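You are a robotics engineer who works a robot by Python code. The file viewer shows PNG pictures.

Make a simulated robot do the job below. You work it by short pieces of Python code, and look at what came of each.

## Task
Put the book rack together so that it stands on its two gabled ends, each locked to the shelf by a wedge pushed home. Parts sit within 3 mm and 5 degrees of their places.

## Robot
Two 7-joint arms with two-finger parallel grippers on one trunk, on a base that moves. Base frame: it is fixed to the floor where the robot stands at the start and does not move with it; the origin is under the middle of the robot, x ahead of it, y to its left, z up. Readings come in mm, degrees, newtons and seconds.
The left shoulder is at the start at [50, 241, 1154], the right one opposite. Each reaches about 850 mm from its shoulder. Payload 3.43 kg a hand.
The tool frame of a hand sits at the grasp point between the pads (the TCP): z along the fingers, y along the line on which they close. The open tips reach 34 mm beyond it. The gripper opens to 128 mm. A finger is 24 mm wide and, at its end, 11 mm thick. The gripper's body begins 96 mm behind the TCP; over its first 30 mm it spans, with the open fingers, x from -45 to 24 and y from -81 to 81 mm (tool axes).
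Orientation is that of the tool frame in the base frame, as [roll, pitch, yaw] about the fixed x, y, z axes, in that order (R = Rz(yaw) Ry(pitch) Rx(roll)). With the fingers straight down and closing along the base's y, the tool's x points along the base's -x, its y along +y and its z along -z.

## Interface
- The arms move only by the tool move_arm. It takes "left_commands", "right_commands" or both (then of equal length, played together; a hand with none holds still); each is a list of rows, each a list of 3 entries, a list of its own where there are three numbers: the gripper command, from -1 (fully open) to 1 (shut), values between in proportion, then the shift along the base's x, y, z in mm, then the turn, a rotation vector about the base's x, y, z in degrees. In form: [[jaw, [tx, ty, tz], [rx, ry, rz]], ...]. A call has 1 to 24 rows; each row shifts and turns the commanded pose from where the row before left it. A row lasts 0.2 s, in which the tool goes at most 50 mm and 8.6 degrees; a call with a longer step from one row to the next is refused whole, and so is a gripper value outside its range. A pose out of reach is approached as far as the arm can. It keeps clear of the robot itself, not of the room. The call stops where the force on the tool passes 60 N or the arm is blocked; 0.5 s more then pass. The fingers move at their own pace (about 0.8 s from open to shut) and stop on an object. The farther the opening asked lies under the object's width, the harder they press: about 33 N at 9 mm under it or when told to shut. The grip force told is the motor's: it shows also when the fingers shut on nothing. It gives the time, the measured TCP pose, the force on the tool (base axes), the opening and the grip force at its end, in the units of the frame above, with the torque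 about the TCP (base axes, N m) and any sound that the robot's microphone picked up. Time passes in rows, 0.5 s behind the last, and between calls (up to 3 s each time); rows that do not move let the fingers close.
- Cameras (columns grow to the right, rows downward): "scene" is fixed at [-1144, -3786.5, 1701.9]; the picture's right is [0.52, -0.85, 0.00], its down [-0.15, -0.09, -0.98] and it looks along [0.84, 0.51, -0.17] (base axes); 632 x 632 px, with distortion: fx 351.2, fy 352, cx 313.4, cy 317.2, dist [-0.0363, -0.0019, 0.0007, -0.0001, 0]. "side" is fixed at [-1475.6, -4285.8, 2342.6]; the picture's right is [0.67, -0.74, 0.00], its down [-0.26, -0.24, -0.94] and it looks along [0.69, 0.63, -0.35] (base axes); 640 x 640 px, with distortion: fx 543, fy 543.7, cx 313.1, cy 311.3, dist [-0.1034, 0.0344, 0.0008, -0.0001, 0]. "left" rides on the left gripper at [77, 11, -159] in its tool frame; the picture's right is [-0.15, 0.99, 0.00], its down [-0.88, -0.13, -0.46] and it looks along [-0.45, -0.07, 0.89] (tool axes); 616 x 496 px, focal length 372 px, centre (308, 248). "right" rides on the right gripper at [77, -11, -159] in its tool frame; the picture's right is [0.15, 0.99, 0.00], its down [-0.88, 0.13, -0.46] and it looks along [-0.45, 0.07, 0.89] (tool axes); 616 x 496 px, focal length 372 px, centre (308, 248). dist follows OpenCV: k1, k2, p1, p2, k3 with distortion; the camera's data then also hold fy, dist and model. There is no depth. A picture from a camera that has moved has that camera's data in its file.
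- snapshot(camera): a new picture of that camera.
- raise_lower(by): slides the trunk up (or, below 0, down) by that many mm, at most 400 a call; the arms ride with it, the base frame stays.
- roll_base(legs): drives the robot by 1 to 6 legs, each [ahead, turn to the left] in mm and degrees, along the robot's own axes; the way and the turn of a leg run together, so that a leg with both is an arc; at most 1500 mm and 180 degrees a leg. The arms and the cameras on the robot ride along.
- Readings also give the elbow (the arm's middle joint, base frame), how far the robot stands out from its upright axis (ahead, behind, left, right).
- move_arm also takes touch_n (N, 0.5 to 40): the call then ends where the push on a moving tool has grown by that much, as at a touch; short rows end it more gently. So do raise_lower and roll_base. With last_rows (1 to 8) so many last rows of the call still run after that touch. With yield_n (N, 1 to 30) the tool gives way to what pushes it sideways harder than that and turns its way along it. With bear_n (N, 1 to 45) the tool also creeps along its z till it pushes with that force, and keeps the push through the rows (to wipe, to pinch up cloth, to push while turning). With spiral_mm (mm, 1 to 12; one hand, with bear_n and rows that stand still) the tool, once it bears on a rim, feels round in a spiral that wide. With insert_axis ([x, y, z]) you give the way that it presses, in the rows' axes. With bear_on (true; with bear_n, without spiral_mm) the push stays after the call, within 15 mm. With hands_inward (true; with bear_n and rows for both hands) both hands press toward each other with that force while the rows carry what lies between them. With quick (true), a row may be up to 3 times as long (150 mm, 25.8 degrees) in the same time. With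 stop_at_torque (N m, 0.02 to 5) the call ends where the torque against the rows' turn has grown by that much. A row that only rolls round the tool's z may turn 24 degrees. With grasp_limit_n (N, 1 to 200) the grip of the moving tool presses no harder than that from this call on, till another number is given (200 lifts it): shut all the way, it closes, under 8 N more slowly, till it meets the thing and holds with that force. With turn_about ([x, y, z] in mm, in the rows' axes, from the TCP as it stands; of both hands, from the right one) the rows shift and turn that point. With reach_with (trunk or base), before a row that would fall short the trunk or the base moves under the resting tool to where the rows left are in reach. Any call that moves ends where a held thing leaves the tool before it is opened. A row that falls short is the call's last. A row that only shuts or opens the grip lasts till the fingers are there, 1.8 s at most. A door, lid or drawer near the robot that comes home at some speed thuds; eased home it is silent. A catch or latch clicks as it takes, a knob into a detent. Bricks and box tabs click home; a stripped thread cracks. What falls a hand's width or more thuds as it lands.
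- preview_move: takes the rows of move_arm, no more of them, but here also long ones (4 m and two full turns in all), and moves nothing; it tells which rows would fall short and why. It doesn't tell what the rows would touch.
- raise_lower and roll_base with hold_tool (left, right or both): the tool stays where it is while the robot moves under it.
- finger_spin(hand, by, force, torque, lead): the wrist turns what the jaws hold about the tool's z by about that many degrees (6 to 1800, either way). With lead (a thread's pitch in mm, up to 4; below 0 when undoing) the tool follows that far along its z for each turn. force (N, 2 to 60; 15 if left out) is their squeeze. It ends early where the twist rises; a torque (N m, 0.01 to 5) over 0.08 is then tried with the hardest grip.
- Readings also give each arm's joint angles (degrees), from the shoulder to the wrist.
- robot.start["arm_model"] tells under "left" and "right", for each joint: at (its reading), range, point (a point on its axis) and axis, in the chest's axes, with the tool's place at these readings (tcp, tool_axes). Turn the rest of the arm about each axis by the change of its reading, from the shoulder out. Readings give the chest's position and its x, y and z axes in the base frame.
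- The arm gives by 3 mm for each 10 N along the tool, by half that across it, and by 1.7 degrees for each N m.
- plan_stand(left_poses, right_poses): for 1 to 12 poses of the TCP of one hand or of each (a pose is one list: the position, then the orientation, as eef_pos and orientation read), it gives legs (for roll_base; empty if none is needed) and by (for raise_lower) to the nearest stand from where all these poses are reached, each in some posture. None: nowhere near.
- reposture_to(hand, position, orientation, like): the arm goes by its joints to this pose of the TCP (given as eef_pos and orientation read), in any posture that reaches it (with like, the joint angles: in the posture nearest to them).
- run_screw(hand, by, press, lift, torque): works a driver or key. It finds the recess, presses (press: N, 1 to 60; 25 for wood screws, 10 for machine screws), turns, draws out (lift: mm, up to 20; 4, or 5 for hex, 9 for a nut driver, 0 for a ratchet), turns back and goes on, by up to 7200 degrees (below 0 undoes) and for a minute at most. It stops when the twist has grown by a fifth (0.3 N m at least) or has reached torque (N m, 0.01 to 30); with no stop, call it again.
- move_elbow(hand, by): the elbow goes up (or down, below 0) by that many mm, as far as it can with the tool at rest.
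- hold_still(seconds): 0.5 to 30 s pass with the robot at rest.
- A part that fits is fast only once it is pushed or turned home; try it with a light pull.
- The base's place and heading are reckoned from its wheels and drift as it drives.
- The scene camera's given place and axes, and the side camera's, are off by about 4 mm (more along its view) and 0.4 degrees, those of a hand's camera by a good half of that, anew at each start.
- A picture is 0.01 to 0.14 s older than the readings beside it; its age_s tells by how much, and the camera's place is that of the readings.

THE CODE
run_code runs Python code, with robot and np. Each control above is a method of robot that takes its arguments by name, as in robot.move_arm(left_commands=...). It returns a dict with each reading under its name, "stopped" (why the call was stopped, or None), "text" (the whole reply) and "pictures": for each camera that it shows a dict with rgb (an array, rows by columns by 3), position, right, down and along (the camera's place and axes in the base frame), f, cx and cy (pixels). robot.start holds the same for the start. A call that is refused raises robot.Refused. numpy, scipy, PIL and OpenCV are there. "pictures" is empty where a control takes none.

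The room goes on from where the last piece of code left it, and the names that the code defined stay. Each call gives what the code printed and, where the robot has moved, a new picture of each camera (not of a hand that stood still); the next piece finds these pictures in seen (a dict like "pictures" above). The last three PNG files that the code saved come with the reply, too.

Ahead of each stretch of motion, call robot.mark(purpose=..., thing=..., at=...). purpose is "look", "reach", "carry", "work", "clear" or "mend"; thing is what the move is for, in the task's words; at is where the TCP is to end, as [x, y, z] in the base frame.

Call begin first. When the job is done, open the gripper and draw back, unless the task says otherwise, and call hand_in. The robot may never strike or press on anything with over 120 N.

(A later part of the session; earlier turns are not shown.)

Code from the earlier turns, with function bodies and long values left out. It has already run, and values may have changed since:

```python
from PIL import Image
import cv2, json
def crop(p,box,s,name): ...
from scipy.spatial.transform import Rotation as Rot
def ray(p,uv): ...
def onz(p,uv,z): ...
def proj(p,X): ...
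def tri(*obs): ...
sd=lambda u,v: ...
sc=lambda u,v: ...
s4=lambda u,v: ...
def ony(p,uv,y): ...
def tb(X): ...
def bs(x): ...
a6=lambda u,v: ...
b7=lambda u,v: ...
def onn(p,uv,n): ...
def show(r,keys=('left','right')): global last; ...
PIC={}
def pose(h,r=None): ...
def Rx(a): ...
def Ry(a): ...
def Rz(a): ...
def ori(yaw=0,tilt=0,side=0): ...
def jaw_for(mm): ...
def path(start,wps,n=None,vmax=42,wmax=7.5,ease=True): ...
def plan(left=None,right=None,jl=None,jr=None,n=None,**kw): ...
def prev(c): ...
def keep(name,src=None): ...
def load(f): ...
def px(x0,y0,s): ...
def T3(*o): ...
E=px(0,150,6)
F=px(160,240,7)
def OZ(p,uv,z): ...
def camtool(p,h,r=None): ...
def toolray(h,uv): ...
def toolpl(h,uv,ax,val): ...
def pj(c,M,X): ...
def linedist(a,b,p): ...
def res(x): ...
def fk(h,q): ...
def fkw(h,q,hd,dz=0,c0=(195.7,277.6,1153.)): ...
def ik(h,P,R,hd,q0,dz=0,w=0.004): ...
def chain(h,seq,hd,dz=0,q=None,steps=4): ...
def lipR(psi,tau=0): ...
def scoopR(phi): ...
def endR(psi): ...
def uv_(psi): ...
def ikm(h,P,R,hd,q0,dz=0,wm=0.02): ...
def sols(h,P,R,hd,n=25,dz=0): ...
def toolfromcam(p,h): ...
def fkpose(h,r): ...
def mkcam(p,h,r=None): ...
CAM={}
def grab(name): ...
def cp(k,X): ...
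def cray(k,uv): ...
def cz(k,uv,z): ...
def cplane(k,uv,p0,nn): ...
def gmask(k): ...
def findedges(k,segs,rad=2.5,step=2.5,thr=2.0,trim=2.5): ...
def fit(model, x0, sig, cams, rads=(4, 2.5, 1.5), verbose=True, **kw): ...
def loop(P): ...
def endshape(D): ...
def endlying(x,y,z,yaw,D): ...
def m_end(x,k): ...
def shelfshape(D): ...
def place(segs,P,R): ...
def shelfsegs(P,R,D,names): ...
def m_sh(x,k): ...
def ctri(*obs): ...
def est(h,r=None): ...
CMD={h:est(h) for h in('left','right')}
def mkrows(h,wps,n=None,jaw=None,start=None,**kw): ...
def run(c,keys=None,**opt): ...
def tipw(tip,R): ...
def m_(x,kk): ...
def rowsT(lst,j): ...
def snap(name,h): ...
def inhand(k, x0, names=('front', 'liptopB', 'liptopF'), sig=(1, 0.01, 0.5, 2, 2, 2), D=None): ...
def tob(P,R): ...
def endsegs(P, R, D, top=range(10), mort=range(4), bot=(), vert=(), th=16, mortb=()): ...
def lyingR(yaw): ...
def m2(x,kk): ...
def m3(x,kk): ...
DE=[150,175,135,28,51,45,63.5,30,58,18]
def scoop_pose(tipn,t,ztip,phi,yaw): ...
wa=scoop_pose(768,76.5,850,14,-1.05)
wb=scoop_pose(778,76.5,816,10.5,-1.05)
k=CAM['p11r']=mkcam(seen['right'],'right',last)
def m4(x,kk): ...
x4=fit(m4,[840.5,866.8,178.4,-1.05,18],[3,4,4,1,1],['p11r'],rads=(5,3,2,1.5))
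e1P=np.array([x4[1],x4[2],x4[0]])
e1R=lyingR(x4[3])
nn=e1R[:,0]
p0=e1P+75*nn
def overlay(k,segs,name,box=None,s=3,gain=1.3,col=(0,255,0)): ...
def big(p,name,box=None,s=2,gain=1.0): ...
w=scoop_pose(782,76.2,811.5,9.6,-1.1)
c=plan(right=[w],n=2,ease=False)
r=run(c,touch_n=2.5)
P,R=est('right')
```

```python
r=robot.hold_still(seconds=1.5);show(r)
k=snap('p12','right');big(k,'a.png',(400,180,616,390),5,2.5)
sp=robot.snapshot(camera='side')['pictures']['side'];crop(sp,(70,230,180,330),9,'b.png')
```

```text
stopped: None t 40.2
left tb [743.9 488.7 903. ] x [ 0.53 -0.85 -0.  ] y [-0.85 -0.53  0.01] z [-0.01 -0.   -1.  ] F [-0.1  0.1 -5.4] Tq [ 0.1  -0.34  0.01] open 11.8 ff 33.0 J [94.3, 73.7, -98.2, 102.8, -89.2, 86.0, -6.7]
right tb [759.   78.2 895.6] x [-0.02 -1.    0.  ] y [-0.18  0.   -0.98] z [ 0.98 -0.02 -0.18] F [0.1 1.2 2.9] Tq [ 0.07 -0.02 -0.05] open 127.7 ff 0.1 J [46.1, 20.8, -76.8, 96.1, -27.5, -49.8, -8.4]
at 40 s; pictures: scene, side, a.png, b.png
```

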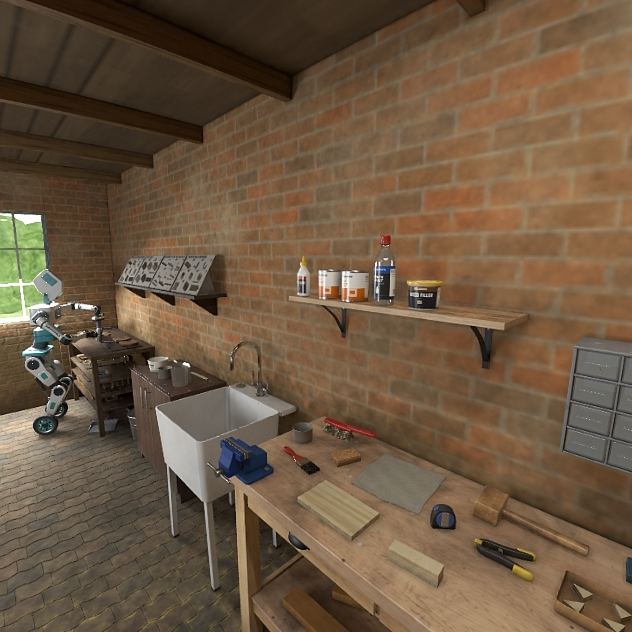

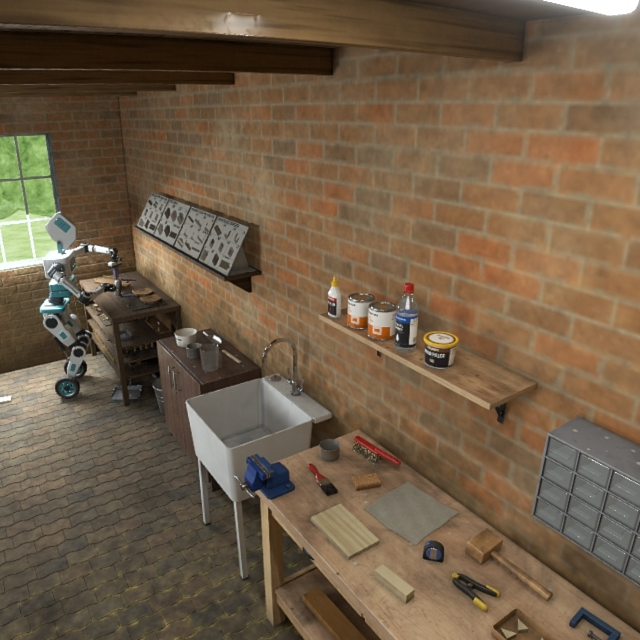

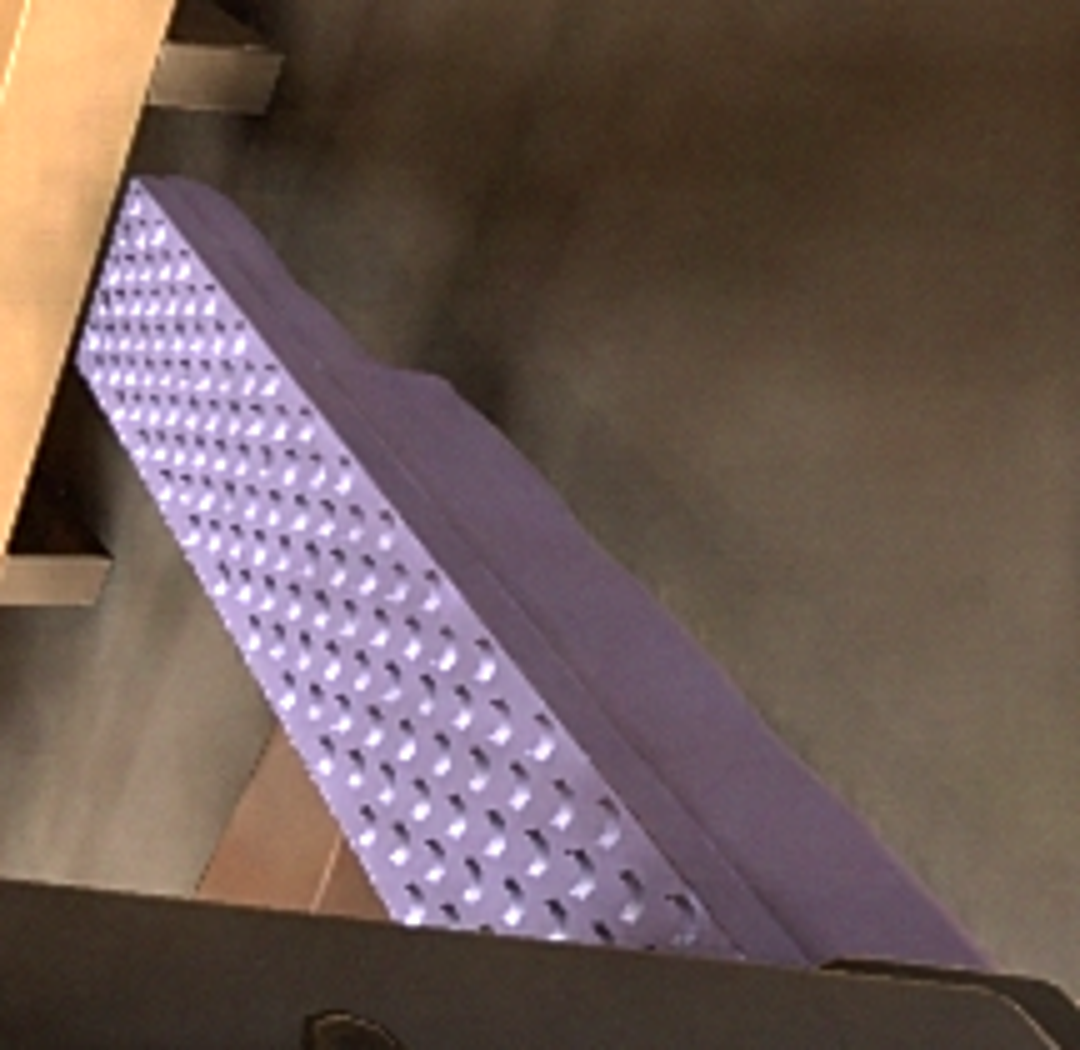

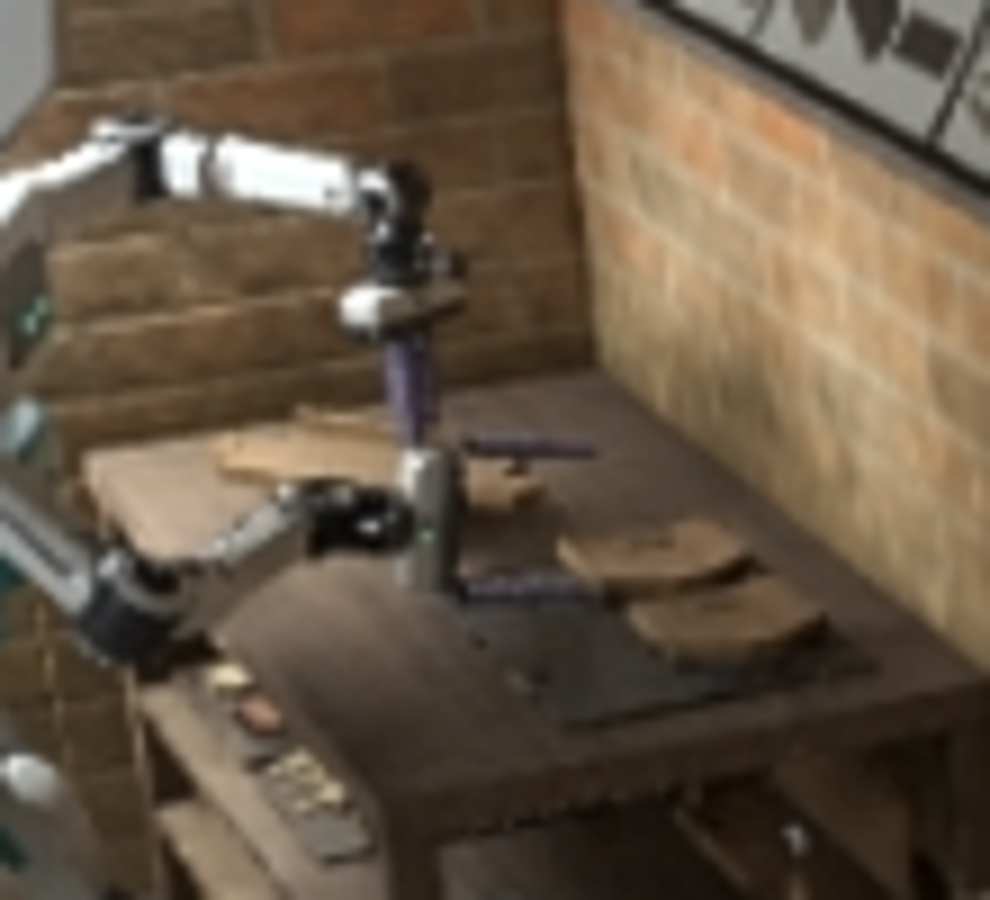

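```python
k=CAM['p1r']
w1=np.array([cz(k,F(*q),818) for q in[(541,277),(531,325),(905,432),(932,343)]]);print(w1)
print('e1 in same picture',cz(k,F(226,500),821.7),cz(k,F(911,676),821.7),'batten',cz(k,F(298,463),807),cz(k,F(330,472),807))
k=CAM['p1l'];print(np.array([cz(k,E(*q),818) for q in[(437,388),(447,438),(795,446),(773,353)]]),cz(k,E(290,657),821.7))
k=CAM['p12r'];q5=px(400,180,5)
print('now',cz(k,q5(197,888),818),cz(k,q5(278,720),818),cz(k,q5(313,912),818),cz(k,q5(338,825),818),'batten',cz(k,q5(264,112),807),'finger',k['P']+k['R']@[-12,79,-20],k['P']+k['R']@[12,64,31.5])
```

```text
[[729.43  94.81 818.  ]
 [740.17  95.44 818.  ]
 [741.68 168.25 818.  ]
 [720.97 167.23 818.  ]]
e1 in same picture [794.09  49.3  821.7 ] [794.63 185.65 821.7 ] batten [792.96  59.2  807.  ] [793.15  65.57 807.  ]
[[730.64  96.67 818.  ]
 [742.05  95.78 818.  ]
 [742.29 168.98 818.  ]
 [721.23 168.44 818.  ]] [794.01  49.93 821.7 ]
now [740.79 134.48 818.  ] [738.61 109.79 818.  ] [724.47 122.49 818.  ] [725.84 112.57 818.  ] batten [789.19  60.86 807.  ] finger [725.82  90.69 821.92] [778.77  65.8  827.42]
at 40 s; pictures: none, as the robot has not moved
```

```python
CMD['right']=est('right')
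robot.mark(purpose='mend',thing='gabled end',at=bs([762,75,886]).round().tolist())
wa=scoop_pose(778,77.5,819,10,0);wb=scoop_pose(780,75.5,818,9.6,1.5);wc=scoop_pose(780,75.5,813.5,9.6,1.5)
c={'right_commands':mkrows('right',[wa],1)+mkrows('right',[wb],1,start=wa)+mkrows('right',[wc],2,start=wb,ease=False)+rowsT([[0,0,-1.2]]*10,-1)}
r=run(c,touch_n=3)
P,R=est('right');print('tip',P+R@[0,74.5,31.5])
```

```text
stopped: stopped in row 4 (right hand): the force on the tool changed by as much as was asked; the commanded pose now lies on the row's line, as far along as the tool got t 41.5
right tb [761.6  73.7 895.1] x [ 0.02 -1.    0.  ] y [-0.16 -0.   -0.99] z [ 0.99  0.02 -0.16] F [-0.8 -0.1  1.9] Tq [-0.01  0.08 -0.03] open 128.0 ff 0.1 J [46.1, 22.4, -76.6, 95.7, -28.6, -45.8, -7.1]
  est [761.5   73.6  895.48] cmd-est [0. 0. 0.] [0. 0. 0.]
["stopped in row 4 (right hand): the force on the tool changed by as much as was asked; the commanded pose now lies on the row's line, as far along as the tool got"]
tip [780.44  74.04 816.85]
at 42 s; pictures: scene, right, side
```

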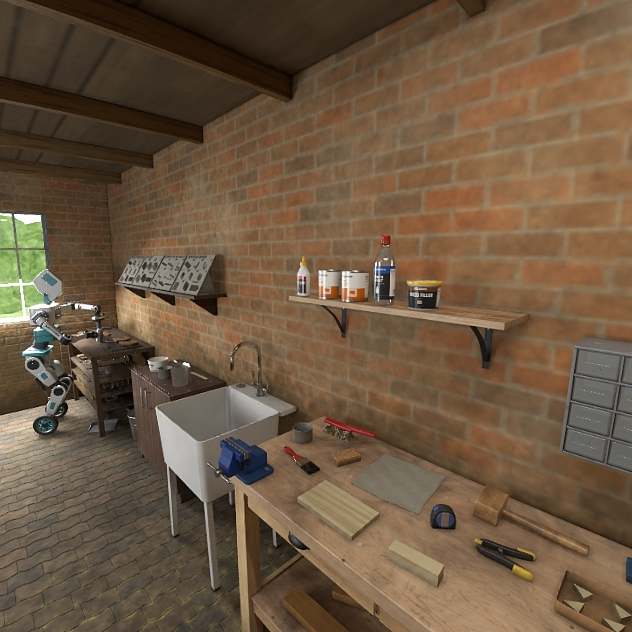

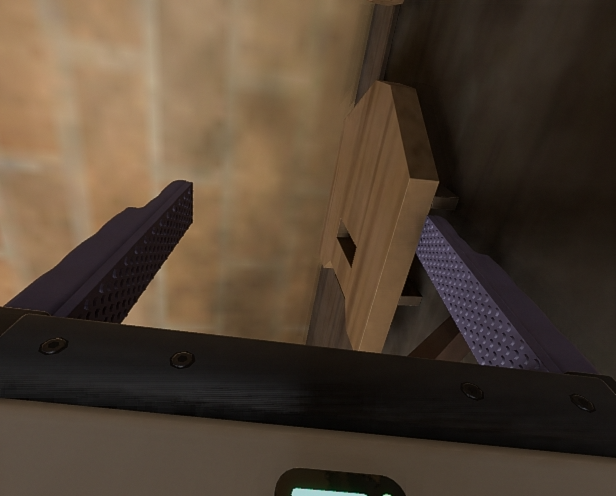

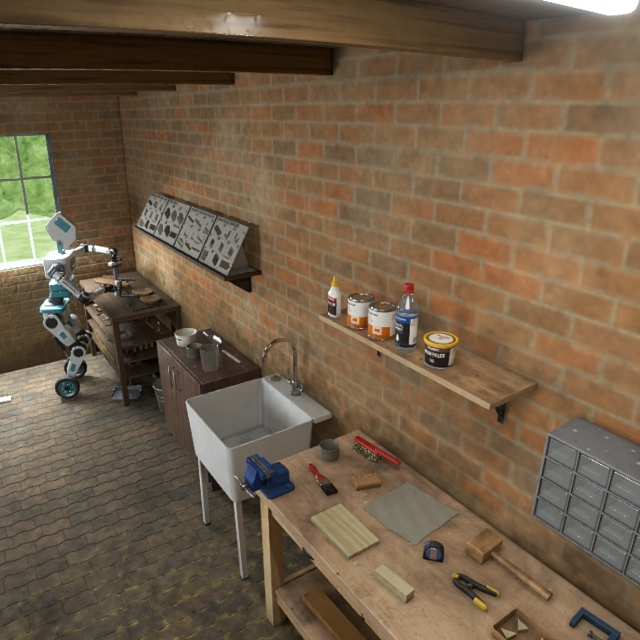

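```python
PIC['p13r']=seen['right'];k=CAM['p13r']=mkcam(seen['right'],'right',last)
big(k,'a.png',(380,270,520,380),9,3.5);big(CAM['p12r'],'b.png',(380,270,520,380),9,3.0)
crop(seen['side'],(100,275,160,315),16,'c.png')
```

```text
at 42 s; pictures: a.png, b.png, c.png
```

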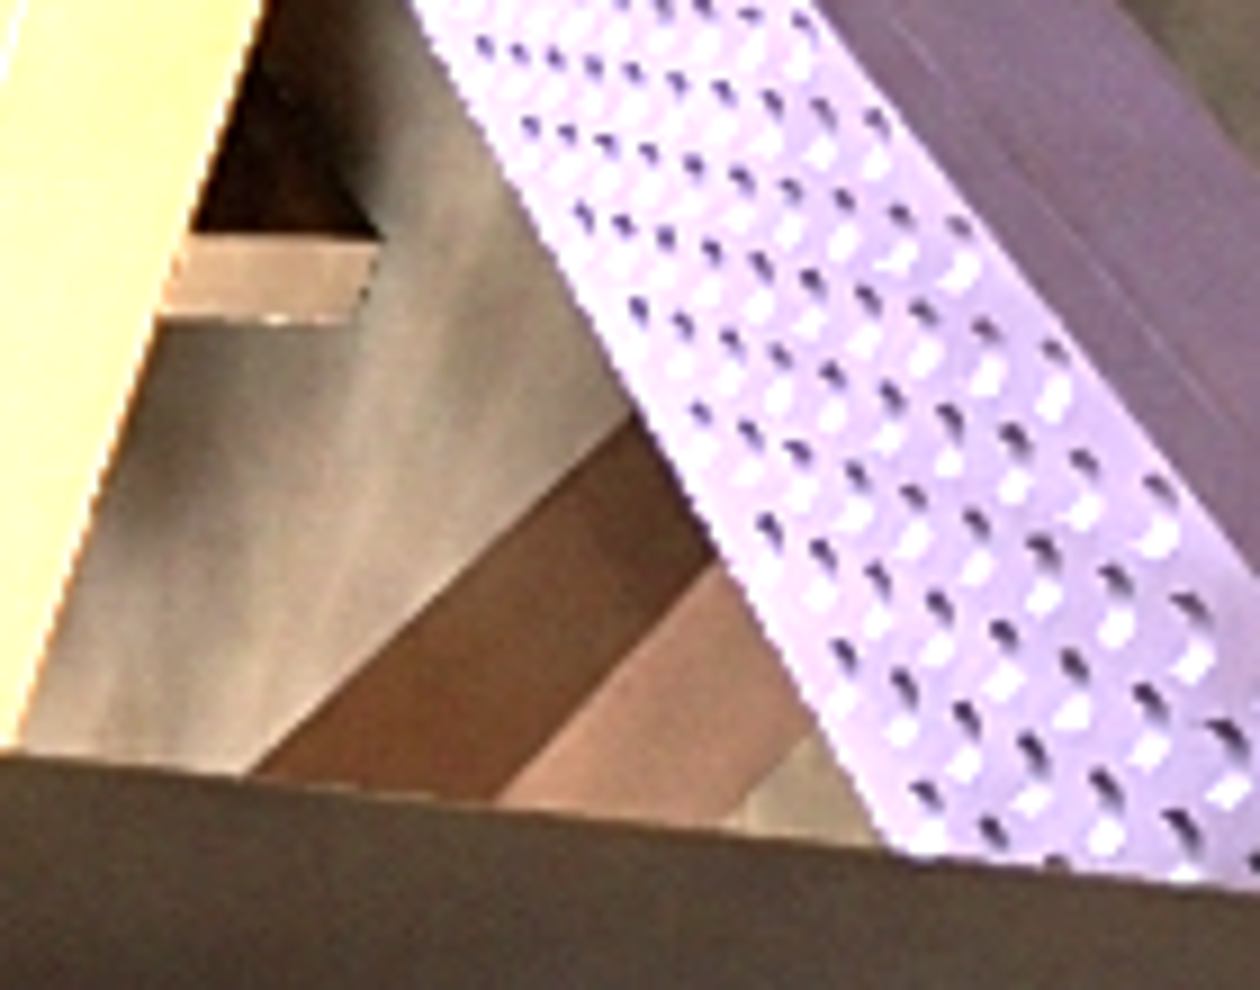

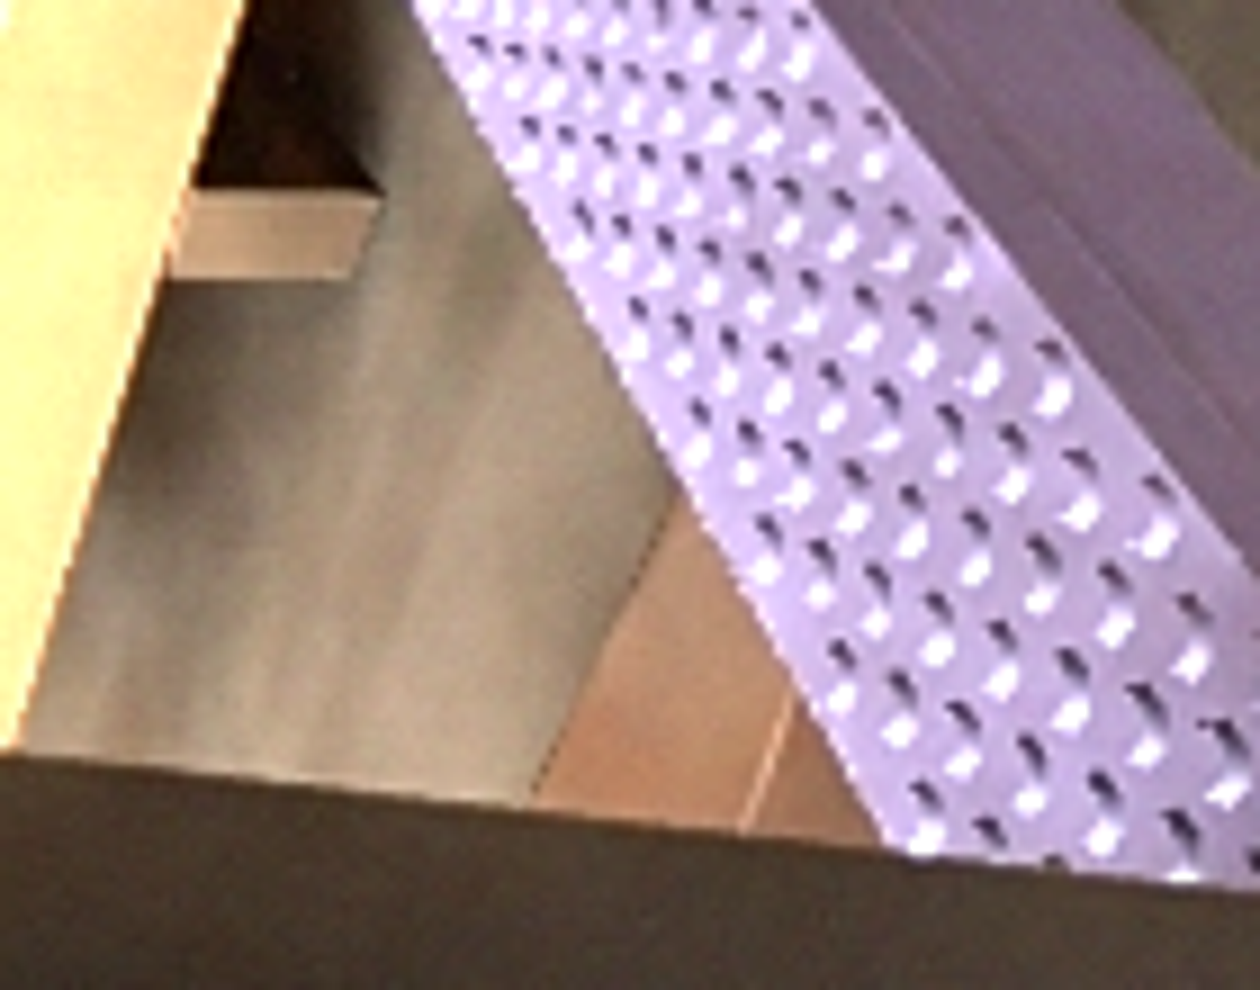

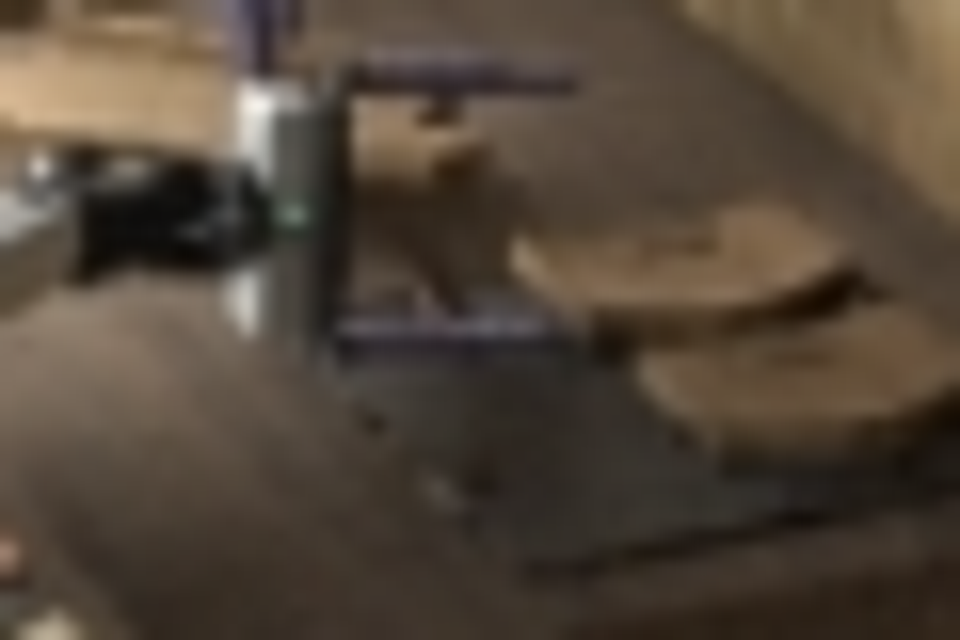

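```python
rows=rowsT([[0,1.5,0],[0,1.5,0],[0,0.8,1.0],[0,0,2.5],[0,0,2.5],[0,-2,0],[0,-2,0]],-1)
r=run({'right_commands':rows})
P,R=est('right');print('tip',P+R@[0,74.5,31.5],'side',P+R@[-12,79,-20])
k=snap('p14','right');big(k,'a.png',(380,170,540,380),6,3.0)
```

```text
stopped: None t 43.4
right tb [762.   74.5 901.6] x [ 0.02 -1.    0.  ] y [-0.16 -0.   -0.99] z [ 0.99  0.02 -0.16] F [ 0.5  1.7 -0.4] Tq [ 0.01  0.02 -0.02] open 128.3 ff 0.0 J [46.5, 22.4, -76.3, 96.2, -27.7, -46.2, -7.9]
  est [762.18  73.95 901.49] cmd-est [-0.68 -0.55 -0.01] [ 0.    0.03 -0.  ]
tip [781.17  74.38 822.87] side [729.38  85.29 826.79]
at 43 s; pictures: scene, right, side, a.png
```

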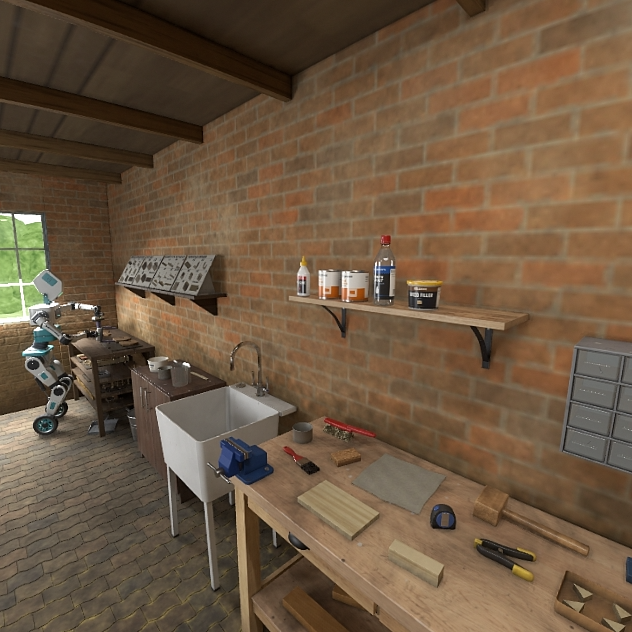

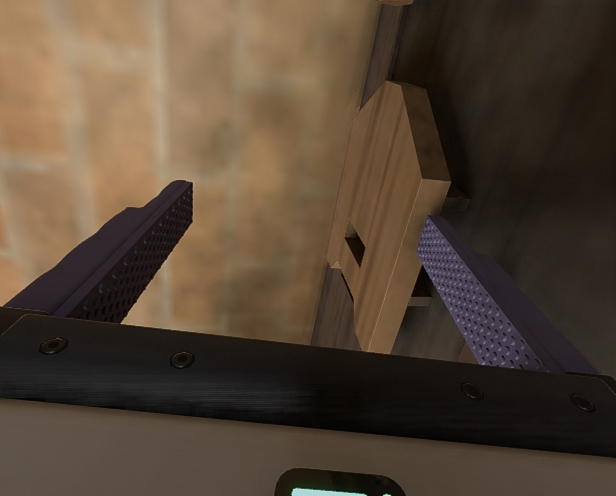

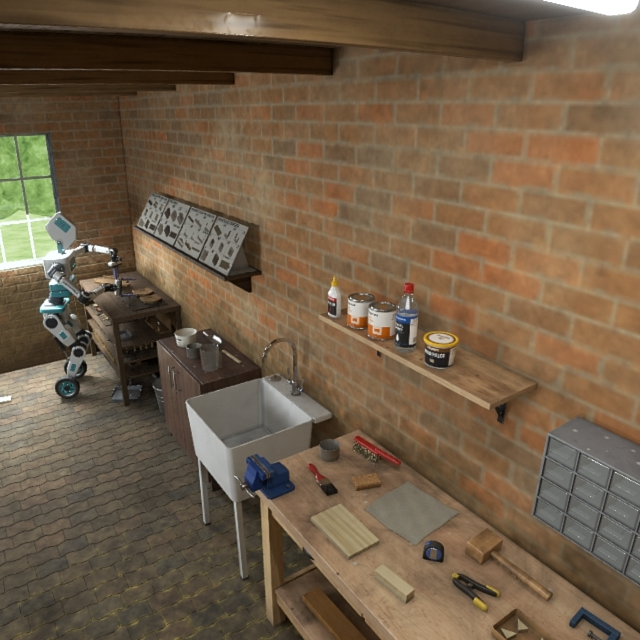

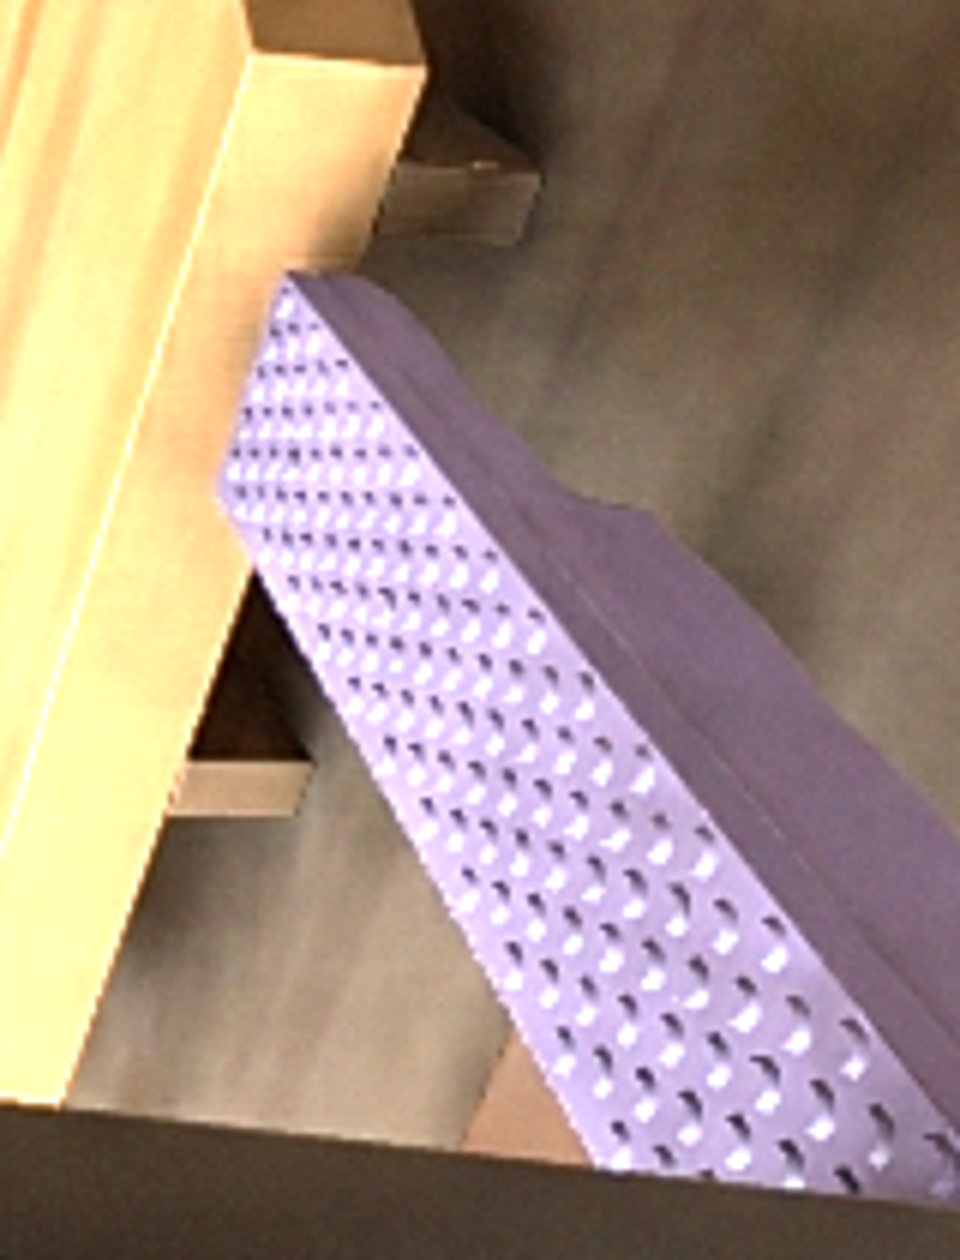

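```python
def scoop_pose(tipn,t,ztip,phi,beta,yaw=-1.1):
    R=Rz(yaw)@Ry(phi)@Rz(beta)@scoopR(0);return np.array([tipn,t,ztip])-R@np.array([0,74.5,31.5]),R
CMD['right']=est('right')
robot.mark(purpose='reach',thing='gabled end',at=bs([793,76,886]).round().tolist())
wa=scoop_pose(780,75.5,822,9.6,6);wb=scoop_pose(780,75.5,813,9.6,6)
c={'right_commands':mkrows('right',[wa],2,ease=False)+mkrows('right',[wb],3,start=wa,ease=False)+rowsT([[0,0,-1.2]]*10,-1)}
r=run(c,touch_n=3)
P,R=est('right');print('tip',P+R@[0,74.5,31.5],'side',P+R@[-12,79,-20])
```

```text
stopped: stopped in row 13 (right hand): the force on the tool changed by as much as was asked; the commanded pose now lies on the row's line, as far along as the tool got t 46.6
right tb [759.6  73.5 886.3] x [ 0.09 -1.   -0.01] y [-0.17 -0.   -0.99] z [ 0.98  0.09 -0.17] F [-0.4  0.2  0.4] Tq [ 0.04 -0.08  0.04] open 127.8 ff 0.1 J [45.3, 24.2, -75.9, 94.5, -29.4, -39.0, -5.7]
  est [760.42  72.87 886.29] cmd-est [0. 0. 0.] [0. 0. 0.]
["stopped in row 13 (right hand): the force on the tool changed by as much as was asked; the commanded pose now lies on the row's line, as far along as the tool got"]
tip [779.04  75.69 807.62] side [726.65  83.04 811.85]
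at 47 s; pictures: scene, right, side
```

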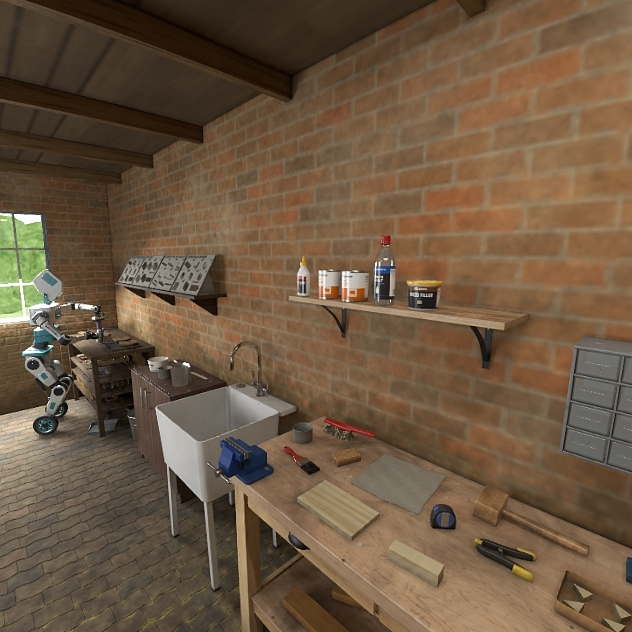

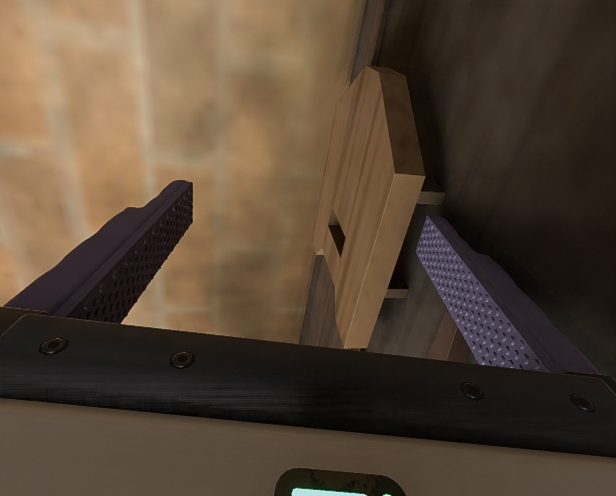

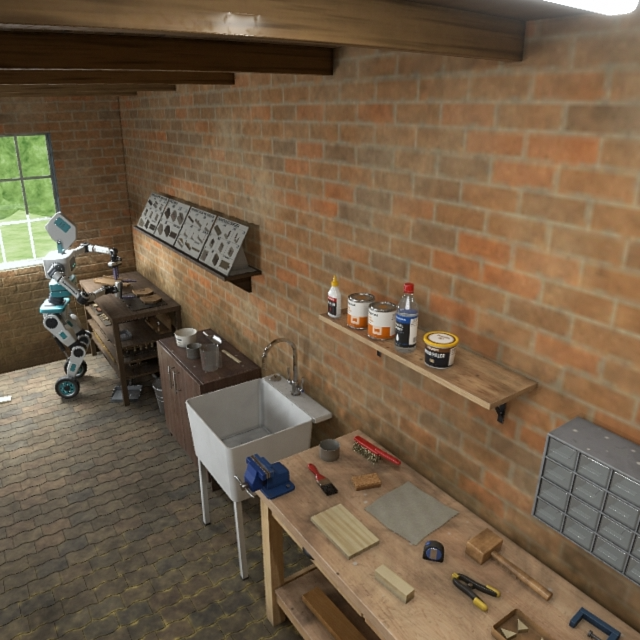

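```python
PIC['p15r']=seen['right'];k=CAM['p15r']=mkcam(seen['right'],'right',last)
d=Rz(4.9)@[1,0,0]
rows=rowsT([d*1+[0,0,0.7],d*6,d*8,d*8,d*4,d*2],-1)
r=run({'right_commands':rows},touch_n=4)
P,R=est('right');print('tip',P+R@[0,74.5,31.5])
k=snap('p16','right')
x5=fit(m4,x4,[3,4,4,1,0.1],['p15r'],rads=(4,3,2,1.5));print(x5)
x5=fit(m4,x4,[3,4,4,1,0.1],['p16r'],rads=(4,3,2,1.5));print(x5)
overlay(k,m4(x5,'p16r'),'a.png',(300,30,560,380),3,2)
```

```text
stopped: stopped in row 3 (right hand): the force on the tool changed by as much as was asked; the commanded pose now lies on the row's line, as far along as the tool got t 47.8
right tb [765.5  71.8 886.1] x [ 0.09 -1.   -0.01] y [-0.17 -0.   -0.99] z [ 0.98  0.09 -0.17] F [ 0.4 -0.5  0.7] Tq [-0.03 -0.05 -0.03] open 127.8 ff 0.1 J [45.5, 23.7, -75.7, 93.6, -29.2, -38.6, -5.8]
  est [765.24  71.9  886.07] cmd-est [0. 0. 0.] [0. 0. 0.]
["stopped in row 3 (right hand): the force on the tool changed by as much as was asked; the commanded pose now lies on the row's line, as far along as the tool got"]
tip [783.83  74.71 807.41]
n 344 rms 0.31
[840.19 866.27 177.82  -1.03  18.  ]
n 342 rms 0.33
[839.69 867.75 178.17  -1.12  18.03]
at 48 s; pictures: scene, right, side, a.png
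```

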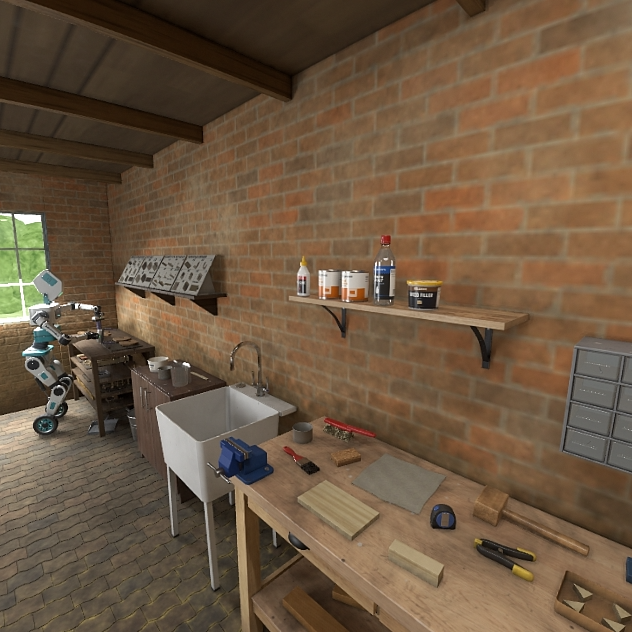

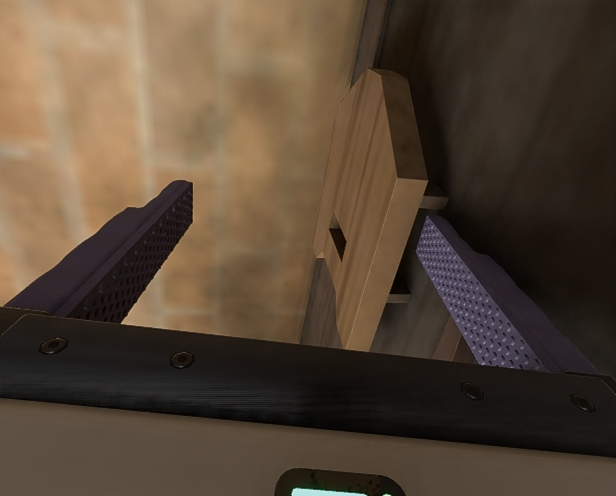

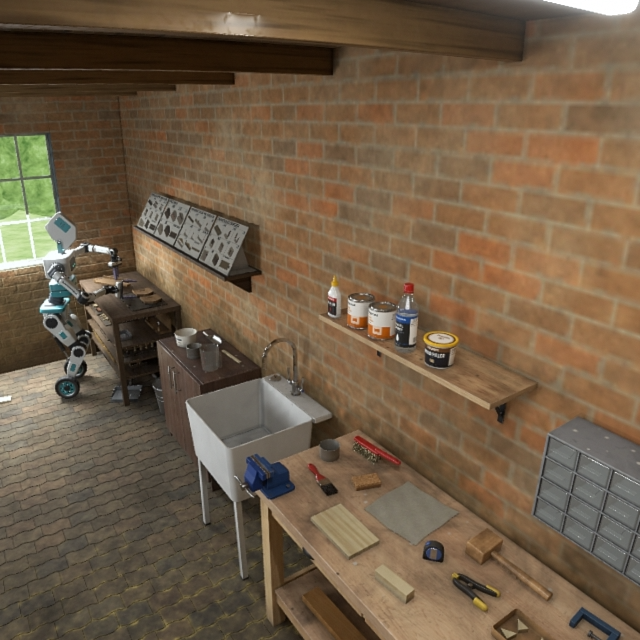

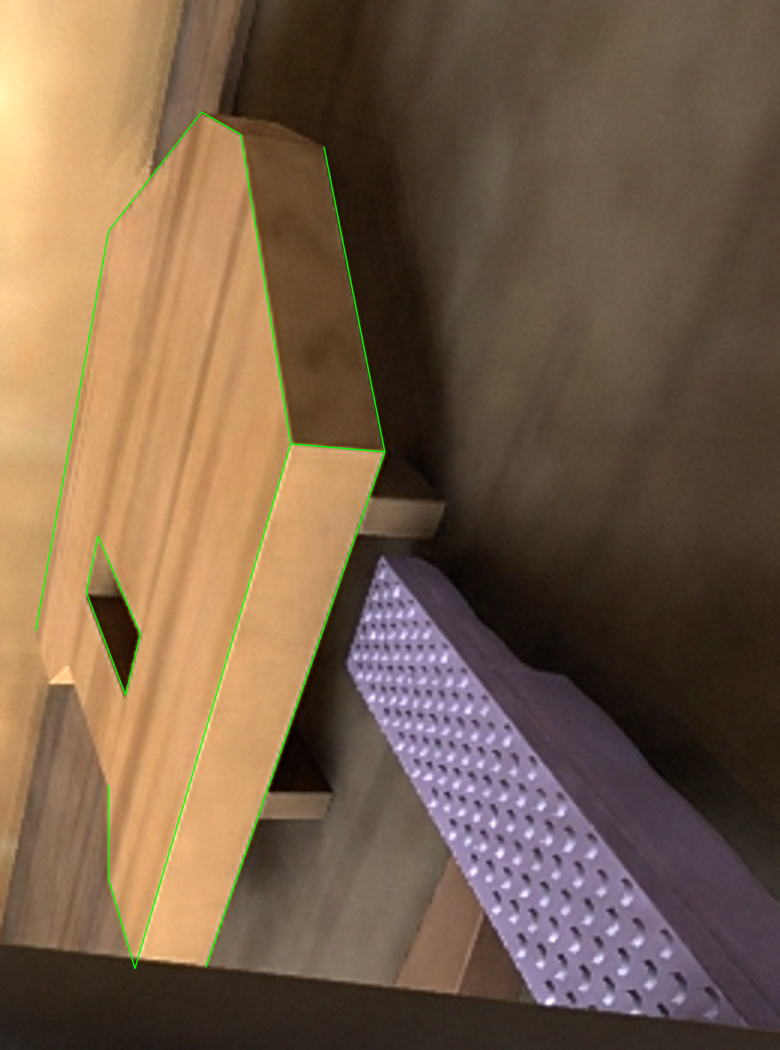

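```python
rows=rowsT([np.array([0,2.0,1.0]),d*2+[0,0.3,0],d*4,d*5,d*5,d*4,d*3],-1)
r=run({'right_commands':rows},touch_n=6)
P,R=est('right');print('tip',P+R@[0,74.5,31.5])
k=snap('p17','right')
x5=fit(m4,x4,[3,4,4,1,0.1],['p17r'],rads=(5,3,2,1.5));print(x5)
overlay(k,m4(x5,'p17r'),'a.png',(300,30,560,380),3,2)
```

```text
stopped: None t 49.7
right tb [787.5  77.1 886.3] x [ 0.09 -1.   -0.01] y [-0.17 -0.   -0.99] z [ 0.98  0.09 -0.17] F [-0.   0.2 -0.8] Tq [-0.01  0.04  0.01] open 128.1 ff 0.0 J [47.4, 20.2, -75.4, 88.2, -28.0, -36.7, -6.2]
  est [787.83  77.02 886.98] cmd-est [ 0.33 -0.86  0.09] [ 0.03 -0.11 -0.03]
tip [806.27  79.81 808.28]
n 346 rms 0.36
[839.93 867.67 178.05  -0.85  17.94]
at 50 s; pictures: scene, right, side, a.png
```

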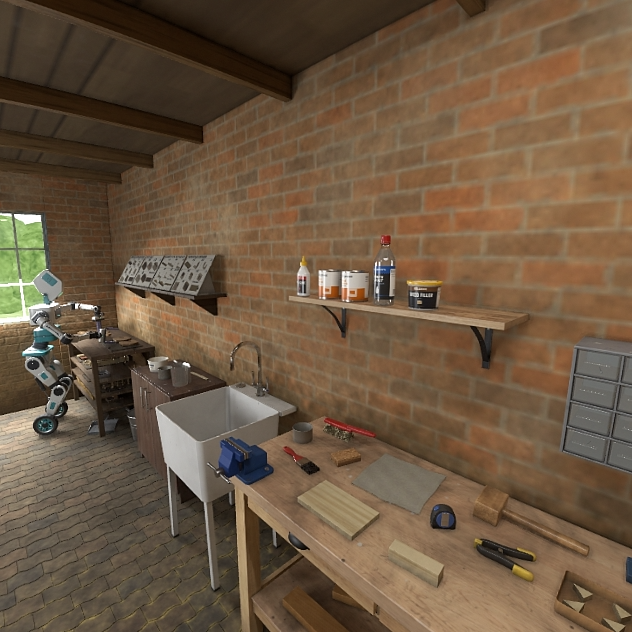

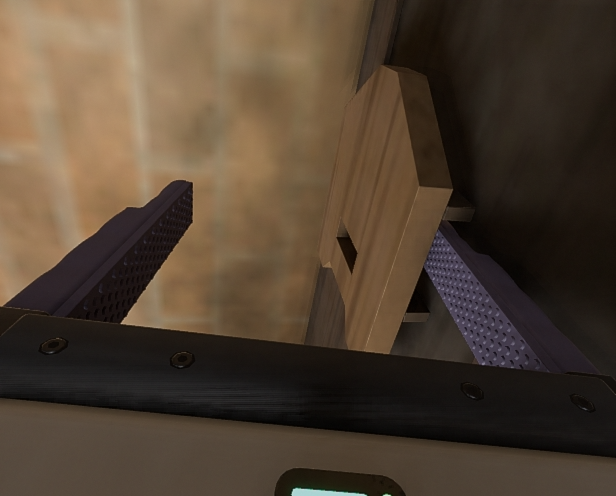

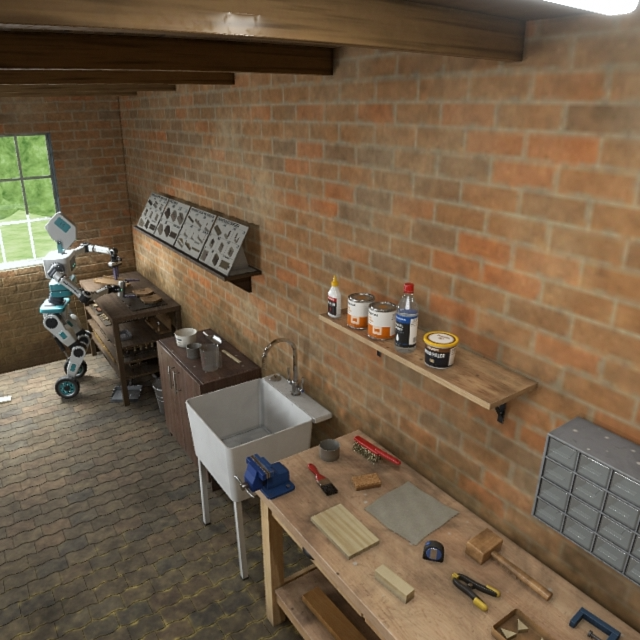

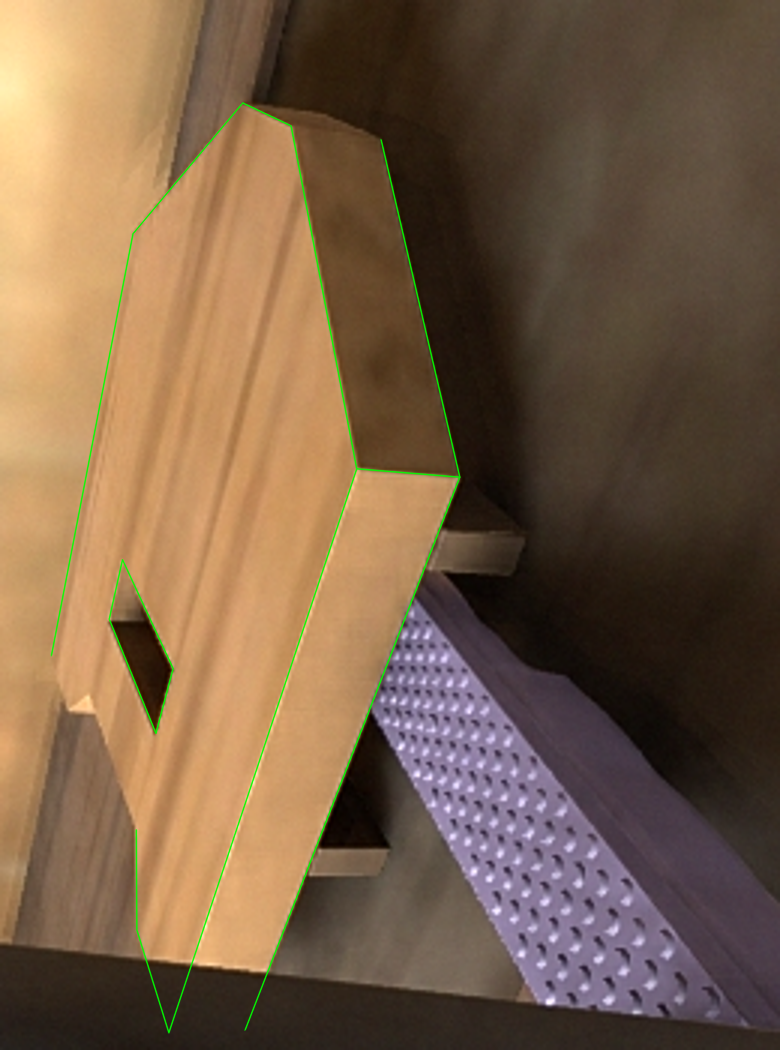

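```python
def scoop_rows(x5,beta,n=8,thf=20.):
    P0_,R0=CMD['right'];yaw=x5[3];ax=Rz(yaw)@[0,1,0];fw=Rz(yaw)@[1,0,0]
    edge=np.array([x5[1],x5[2],x5[0]-18])-75*fw
    Pe,Re=est('right')
    K0=Pe+Re@[0,64,0];zz=((edge-K0)@fw)/(Re[:,2]@fw);K0=P0_+R0@[0,64,zz];phi0=np.degrees(np.arcsin(-R0[2,2]/np.cos(np.radians(beta))))
    poses=[];ws=[]
    for s in np.linspace(0,1,n+1)[1:]:
        w=128-110*s;th=np.radians(thf*s);R=Rot.from_rotvec(ax*(thf-phi0)*s,degrees=True).as_matrix()@R0
        K=K0+fw*150*(1-np.cos(th))+[0,0,150*np.sin(th)];poses.append((K-R@[0,w/2,zz],R));ws.append(w)
    rows=[[jaw_for(ws[0]),[0,0,0],[0,0,0]]];st=(P0_,R0)
    for i,p in enumerate(poses):
        j=jaw_for(ws[i+1]) if i+1<n else 1.0
        rows+=mkrows('right',[p],1,j,start=st);st=p
    print('overlap',31.5-zz,'phi0',phi0,[p[0].round(1) for p in poses[::2]],poses[-1][0])
    return rows+[[1.0,[0,0,0],[0,0,0]]]*2
rows=scoop_rows([839.8,867.6,178,-1.0],6)
r=run({'right_commands':rows})
```

```text
overlap 17.499554290870464 phi0 9.554691445138198 [array([788.5,  76.1, 886.9]), array([789.1,  76.1, 886.7]), array([789.6,  76.1, 886.4]), array([790.1,  76. , 886.3])] [790.31  75.99 886.17]
stopped: None t 53.4
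right tb [788.6  77.5 886.8] x [ 0.08 -1.   -0.04] y [-0.34  0.01 -0.94] z [ 0.94  0.09 -0.34] F [1.9 0.7 0. ] Tq [-0.02 -0.07  0.02] open 17.6 ff 33.0 J [56.2, 20.9, -80.4, 90.3, -5.0, -42.4, -15.8]
  est [789.    77.18 886.62] cmd-est [ 1.31 -1.18 -0.45] [-0.1  -0.11  0.11]
at 53 s; pictures: scene, right, side
```

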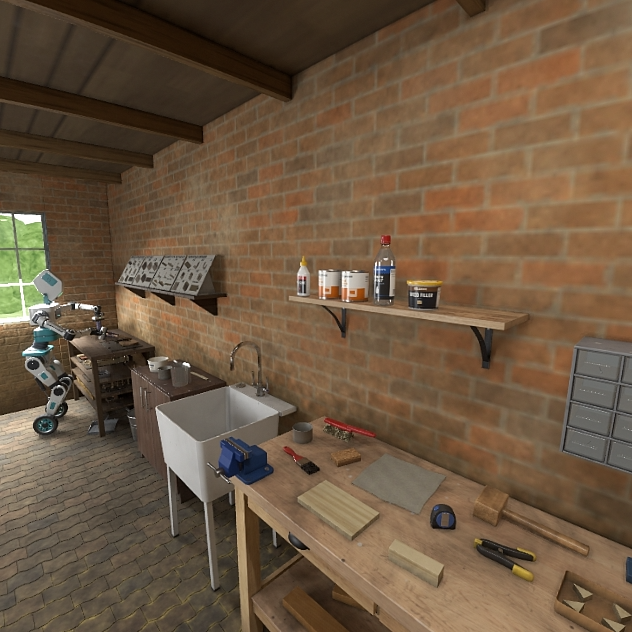

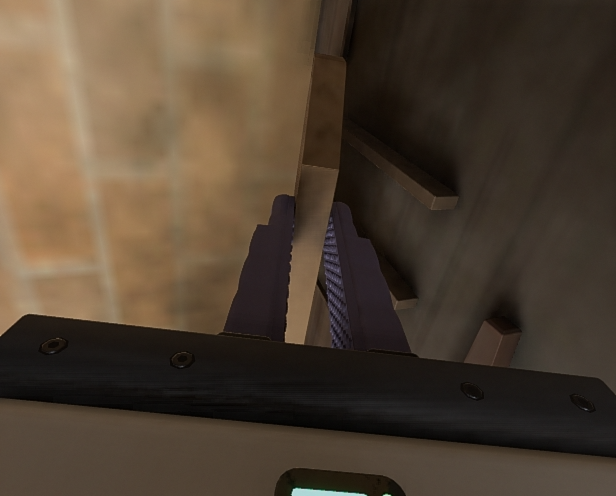

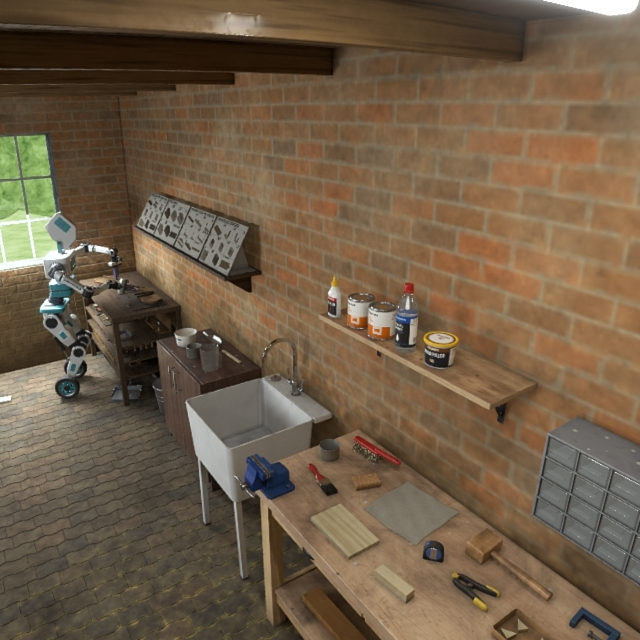

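```python
PIC['p18r']=seen['right'];k=CAM['p18r']=mkcam(seen['right'],'right',last)
RE0=np.array([[0,1,0],[0,0,-1],[-1,0,0.]])   # columns: end x,y,z in tool axes
def end_inhand(x):
    # x: height of finger line at the edge, overlap, beta, y offset, two small tilts
    Rr=RE0@Rot.from_rotvec([x[4],x[5],0],degrees=True).as_matrix()@Rz(-x[2])
    edge=np.array([0,x[3],31.5-x[1]])
    return edge-Rr@np.array([75,x[0],-9]),Rr
def m_eh(x,kk):
    K=CAM[kk];p,Rr=end_inhand(x)
    return endsegs(K['P']+K['R']@p,K['R']@Rr,DE,top=(5,6),mort=(),bot=(5,6),vert=(6,7),th=18)
xh=fit(m_eh,[101,17.5,6,0,0,0],[3,3,2,1,1,1],['p18r'],rads=(5,3,2,1.5));print(xh)
overlay(k,m_eh(xh,'p18r'),'a.png',(250,30,400,360),4,2)
p,Rr=end_inhand(xh);Pw=k['P']+k['R']@p;Rw=k['R']@Rr
print('far bottom edge',Pw+Rw@[-75,50,-18],Pw+Rw@[-75,123,-18],Rw[:,1])
```

```text
n 190 rms 0.32
[100.93  11.26   8.22   0.29   0.24   0.28]
far bottom edge [948.7  121.52 819.75] [944.81  48.63 821.02] [-0.05 -1.    0.02]
at 53 s; pictures: a.png
```

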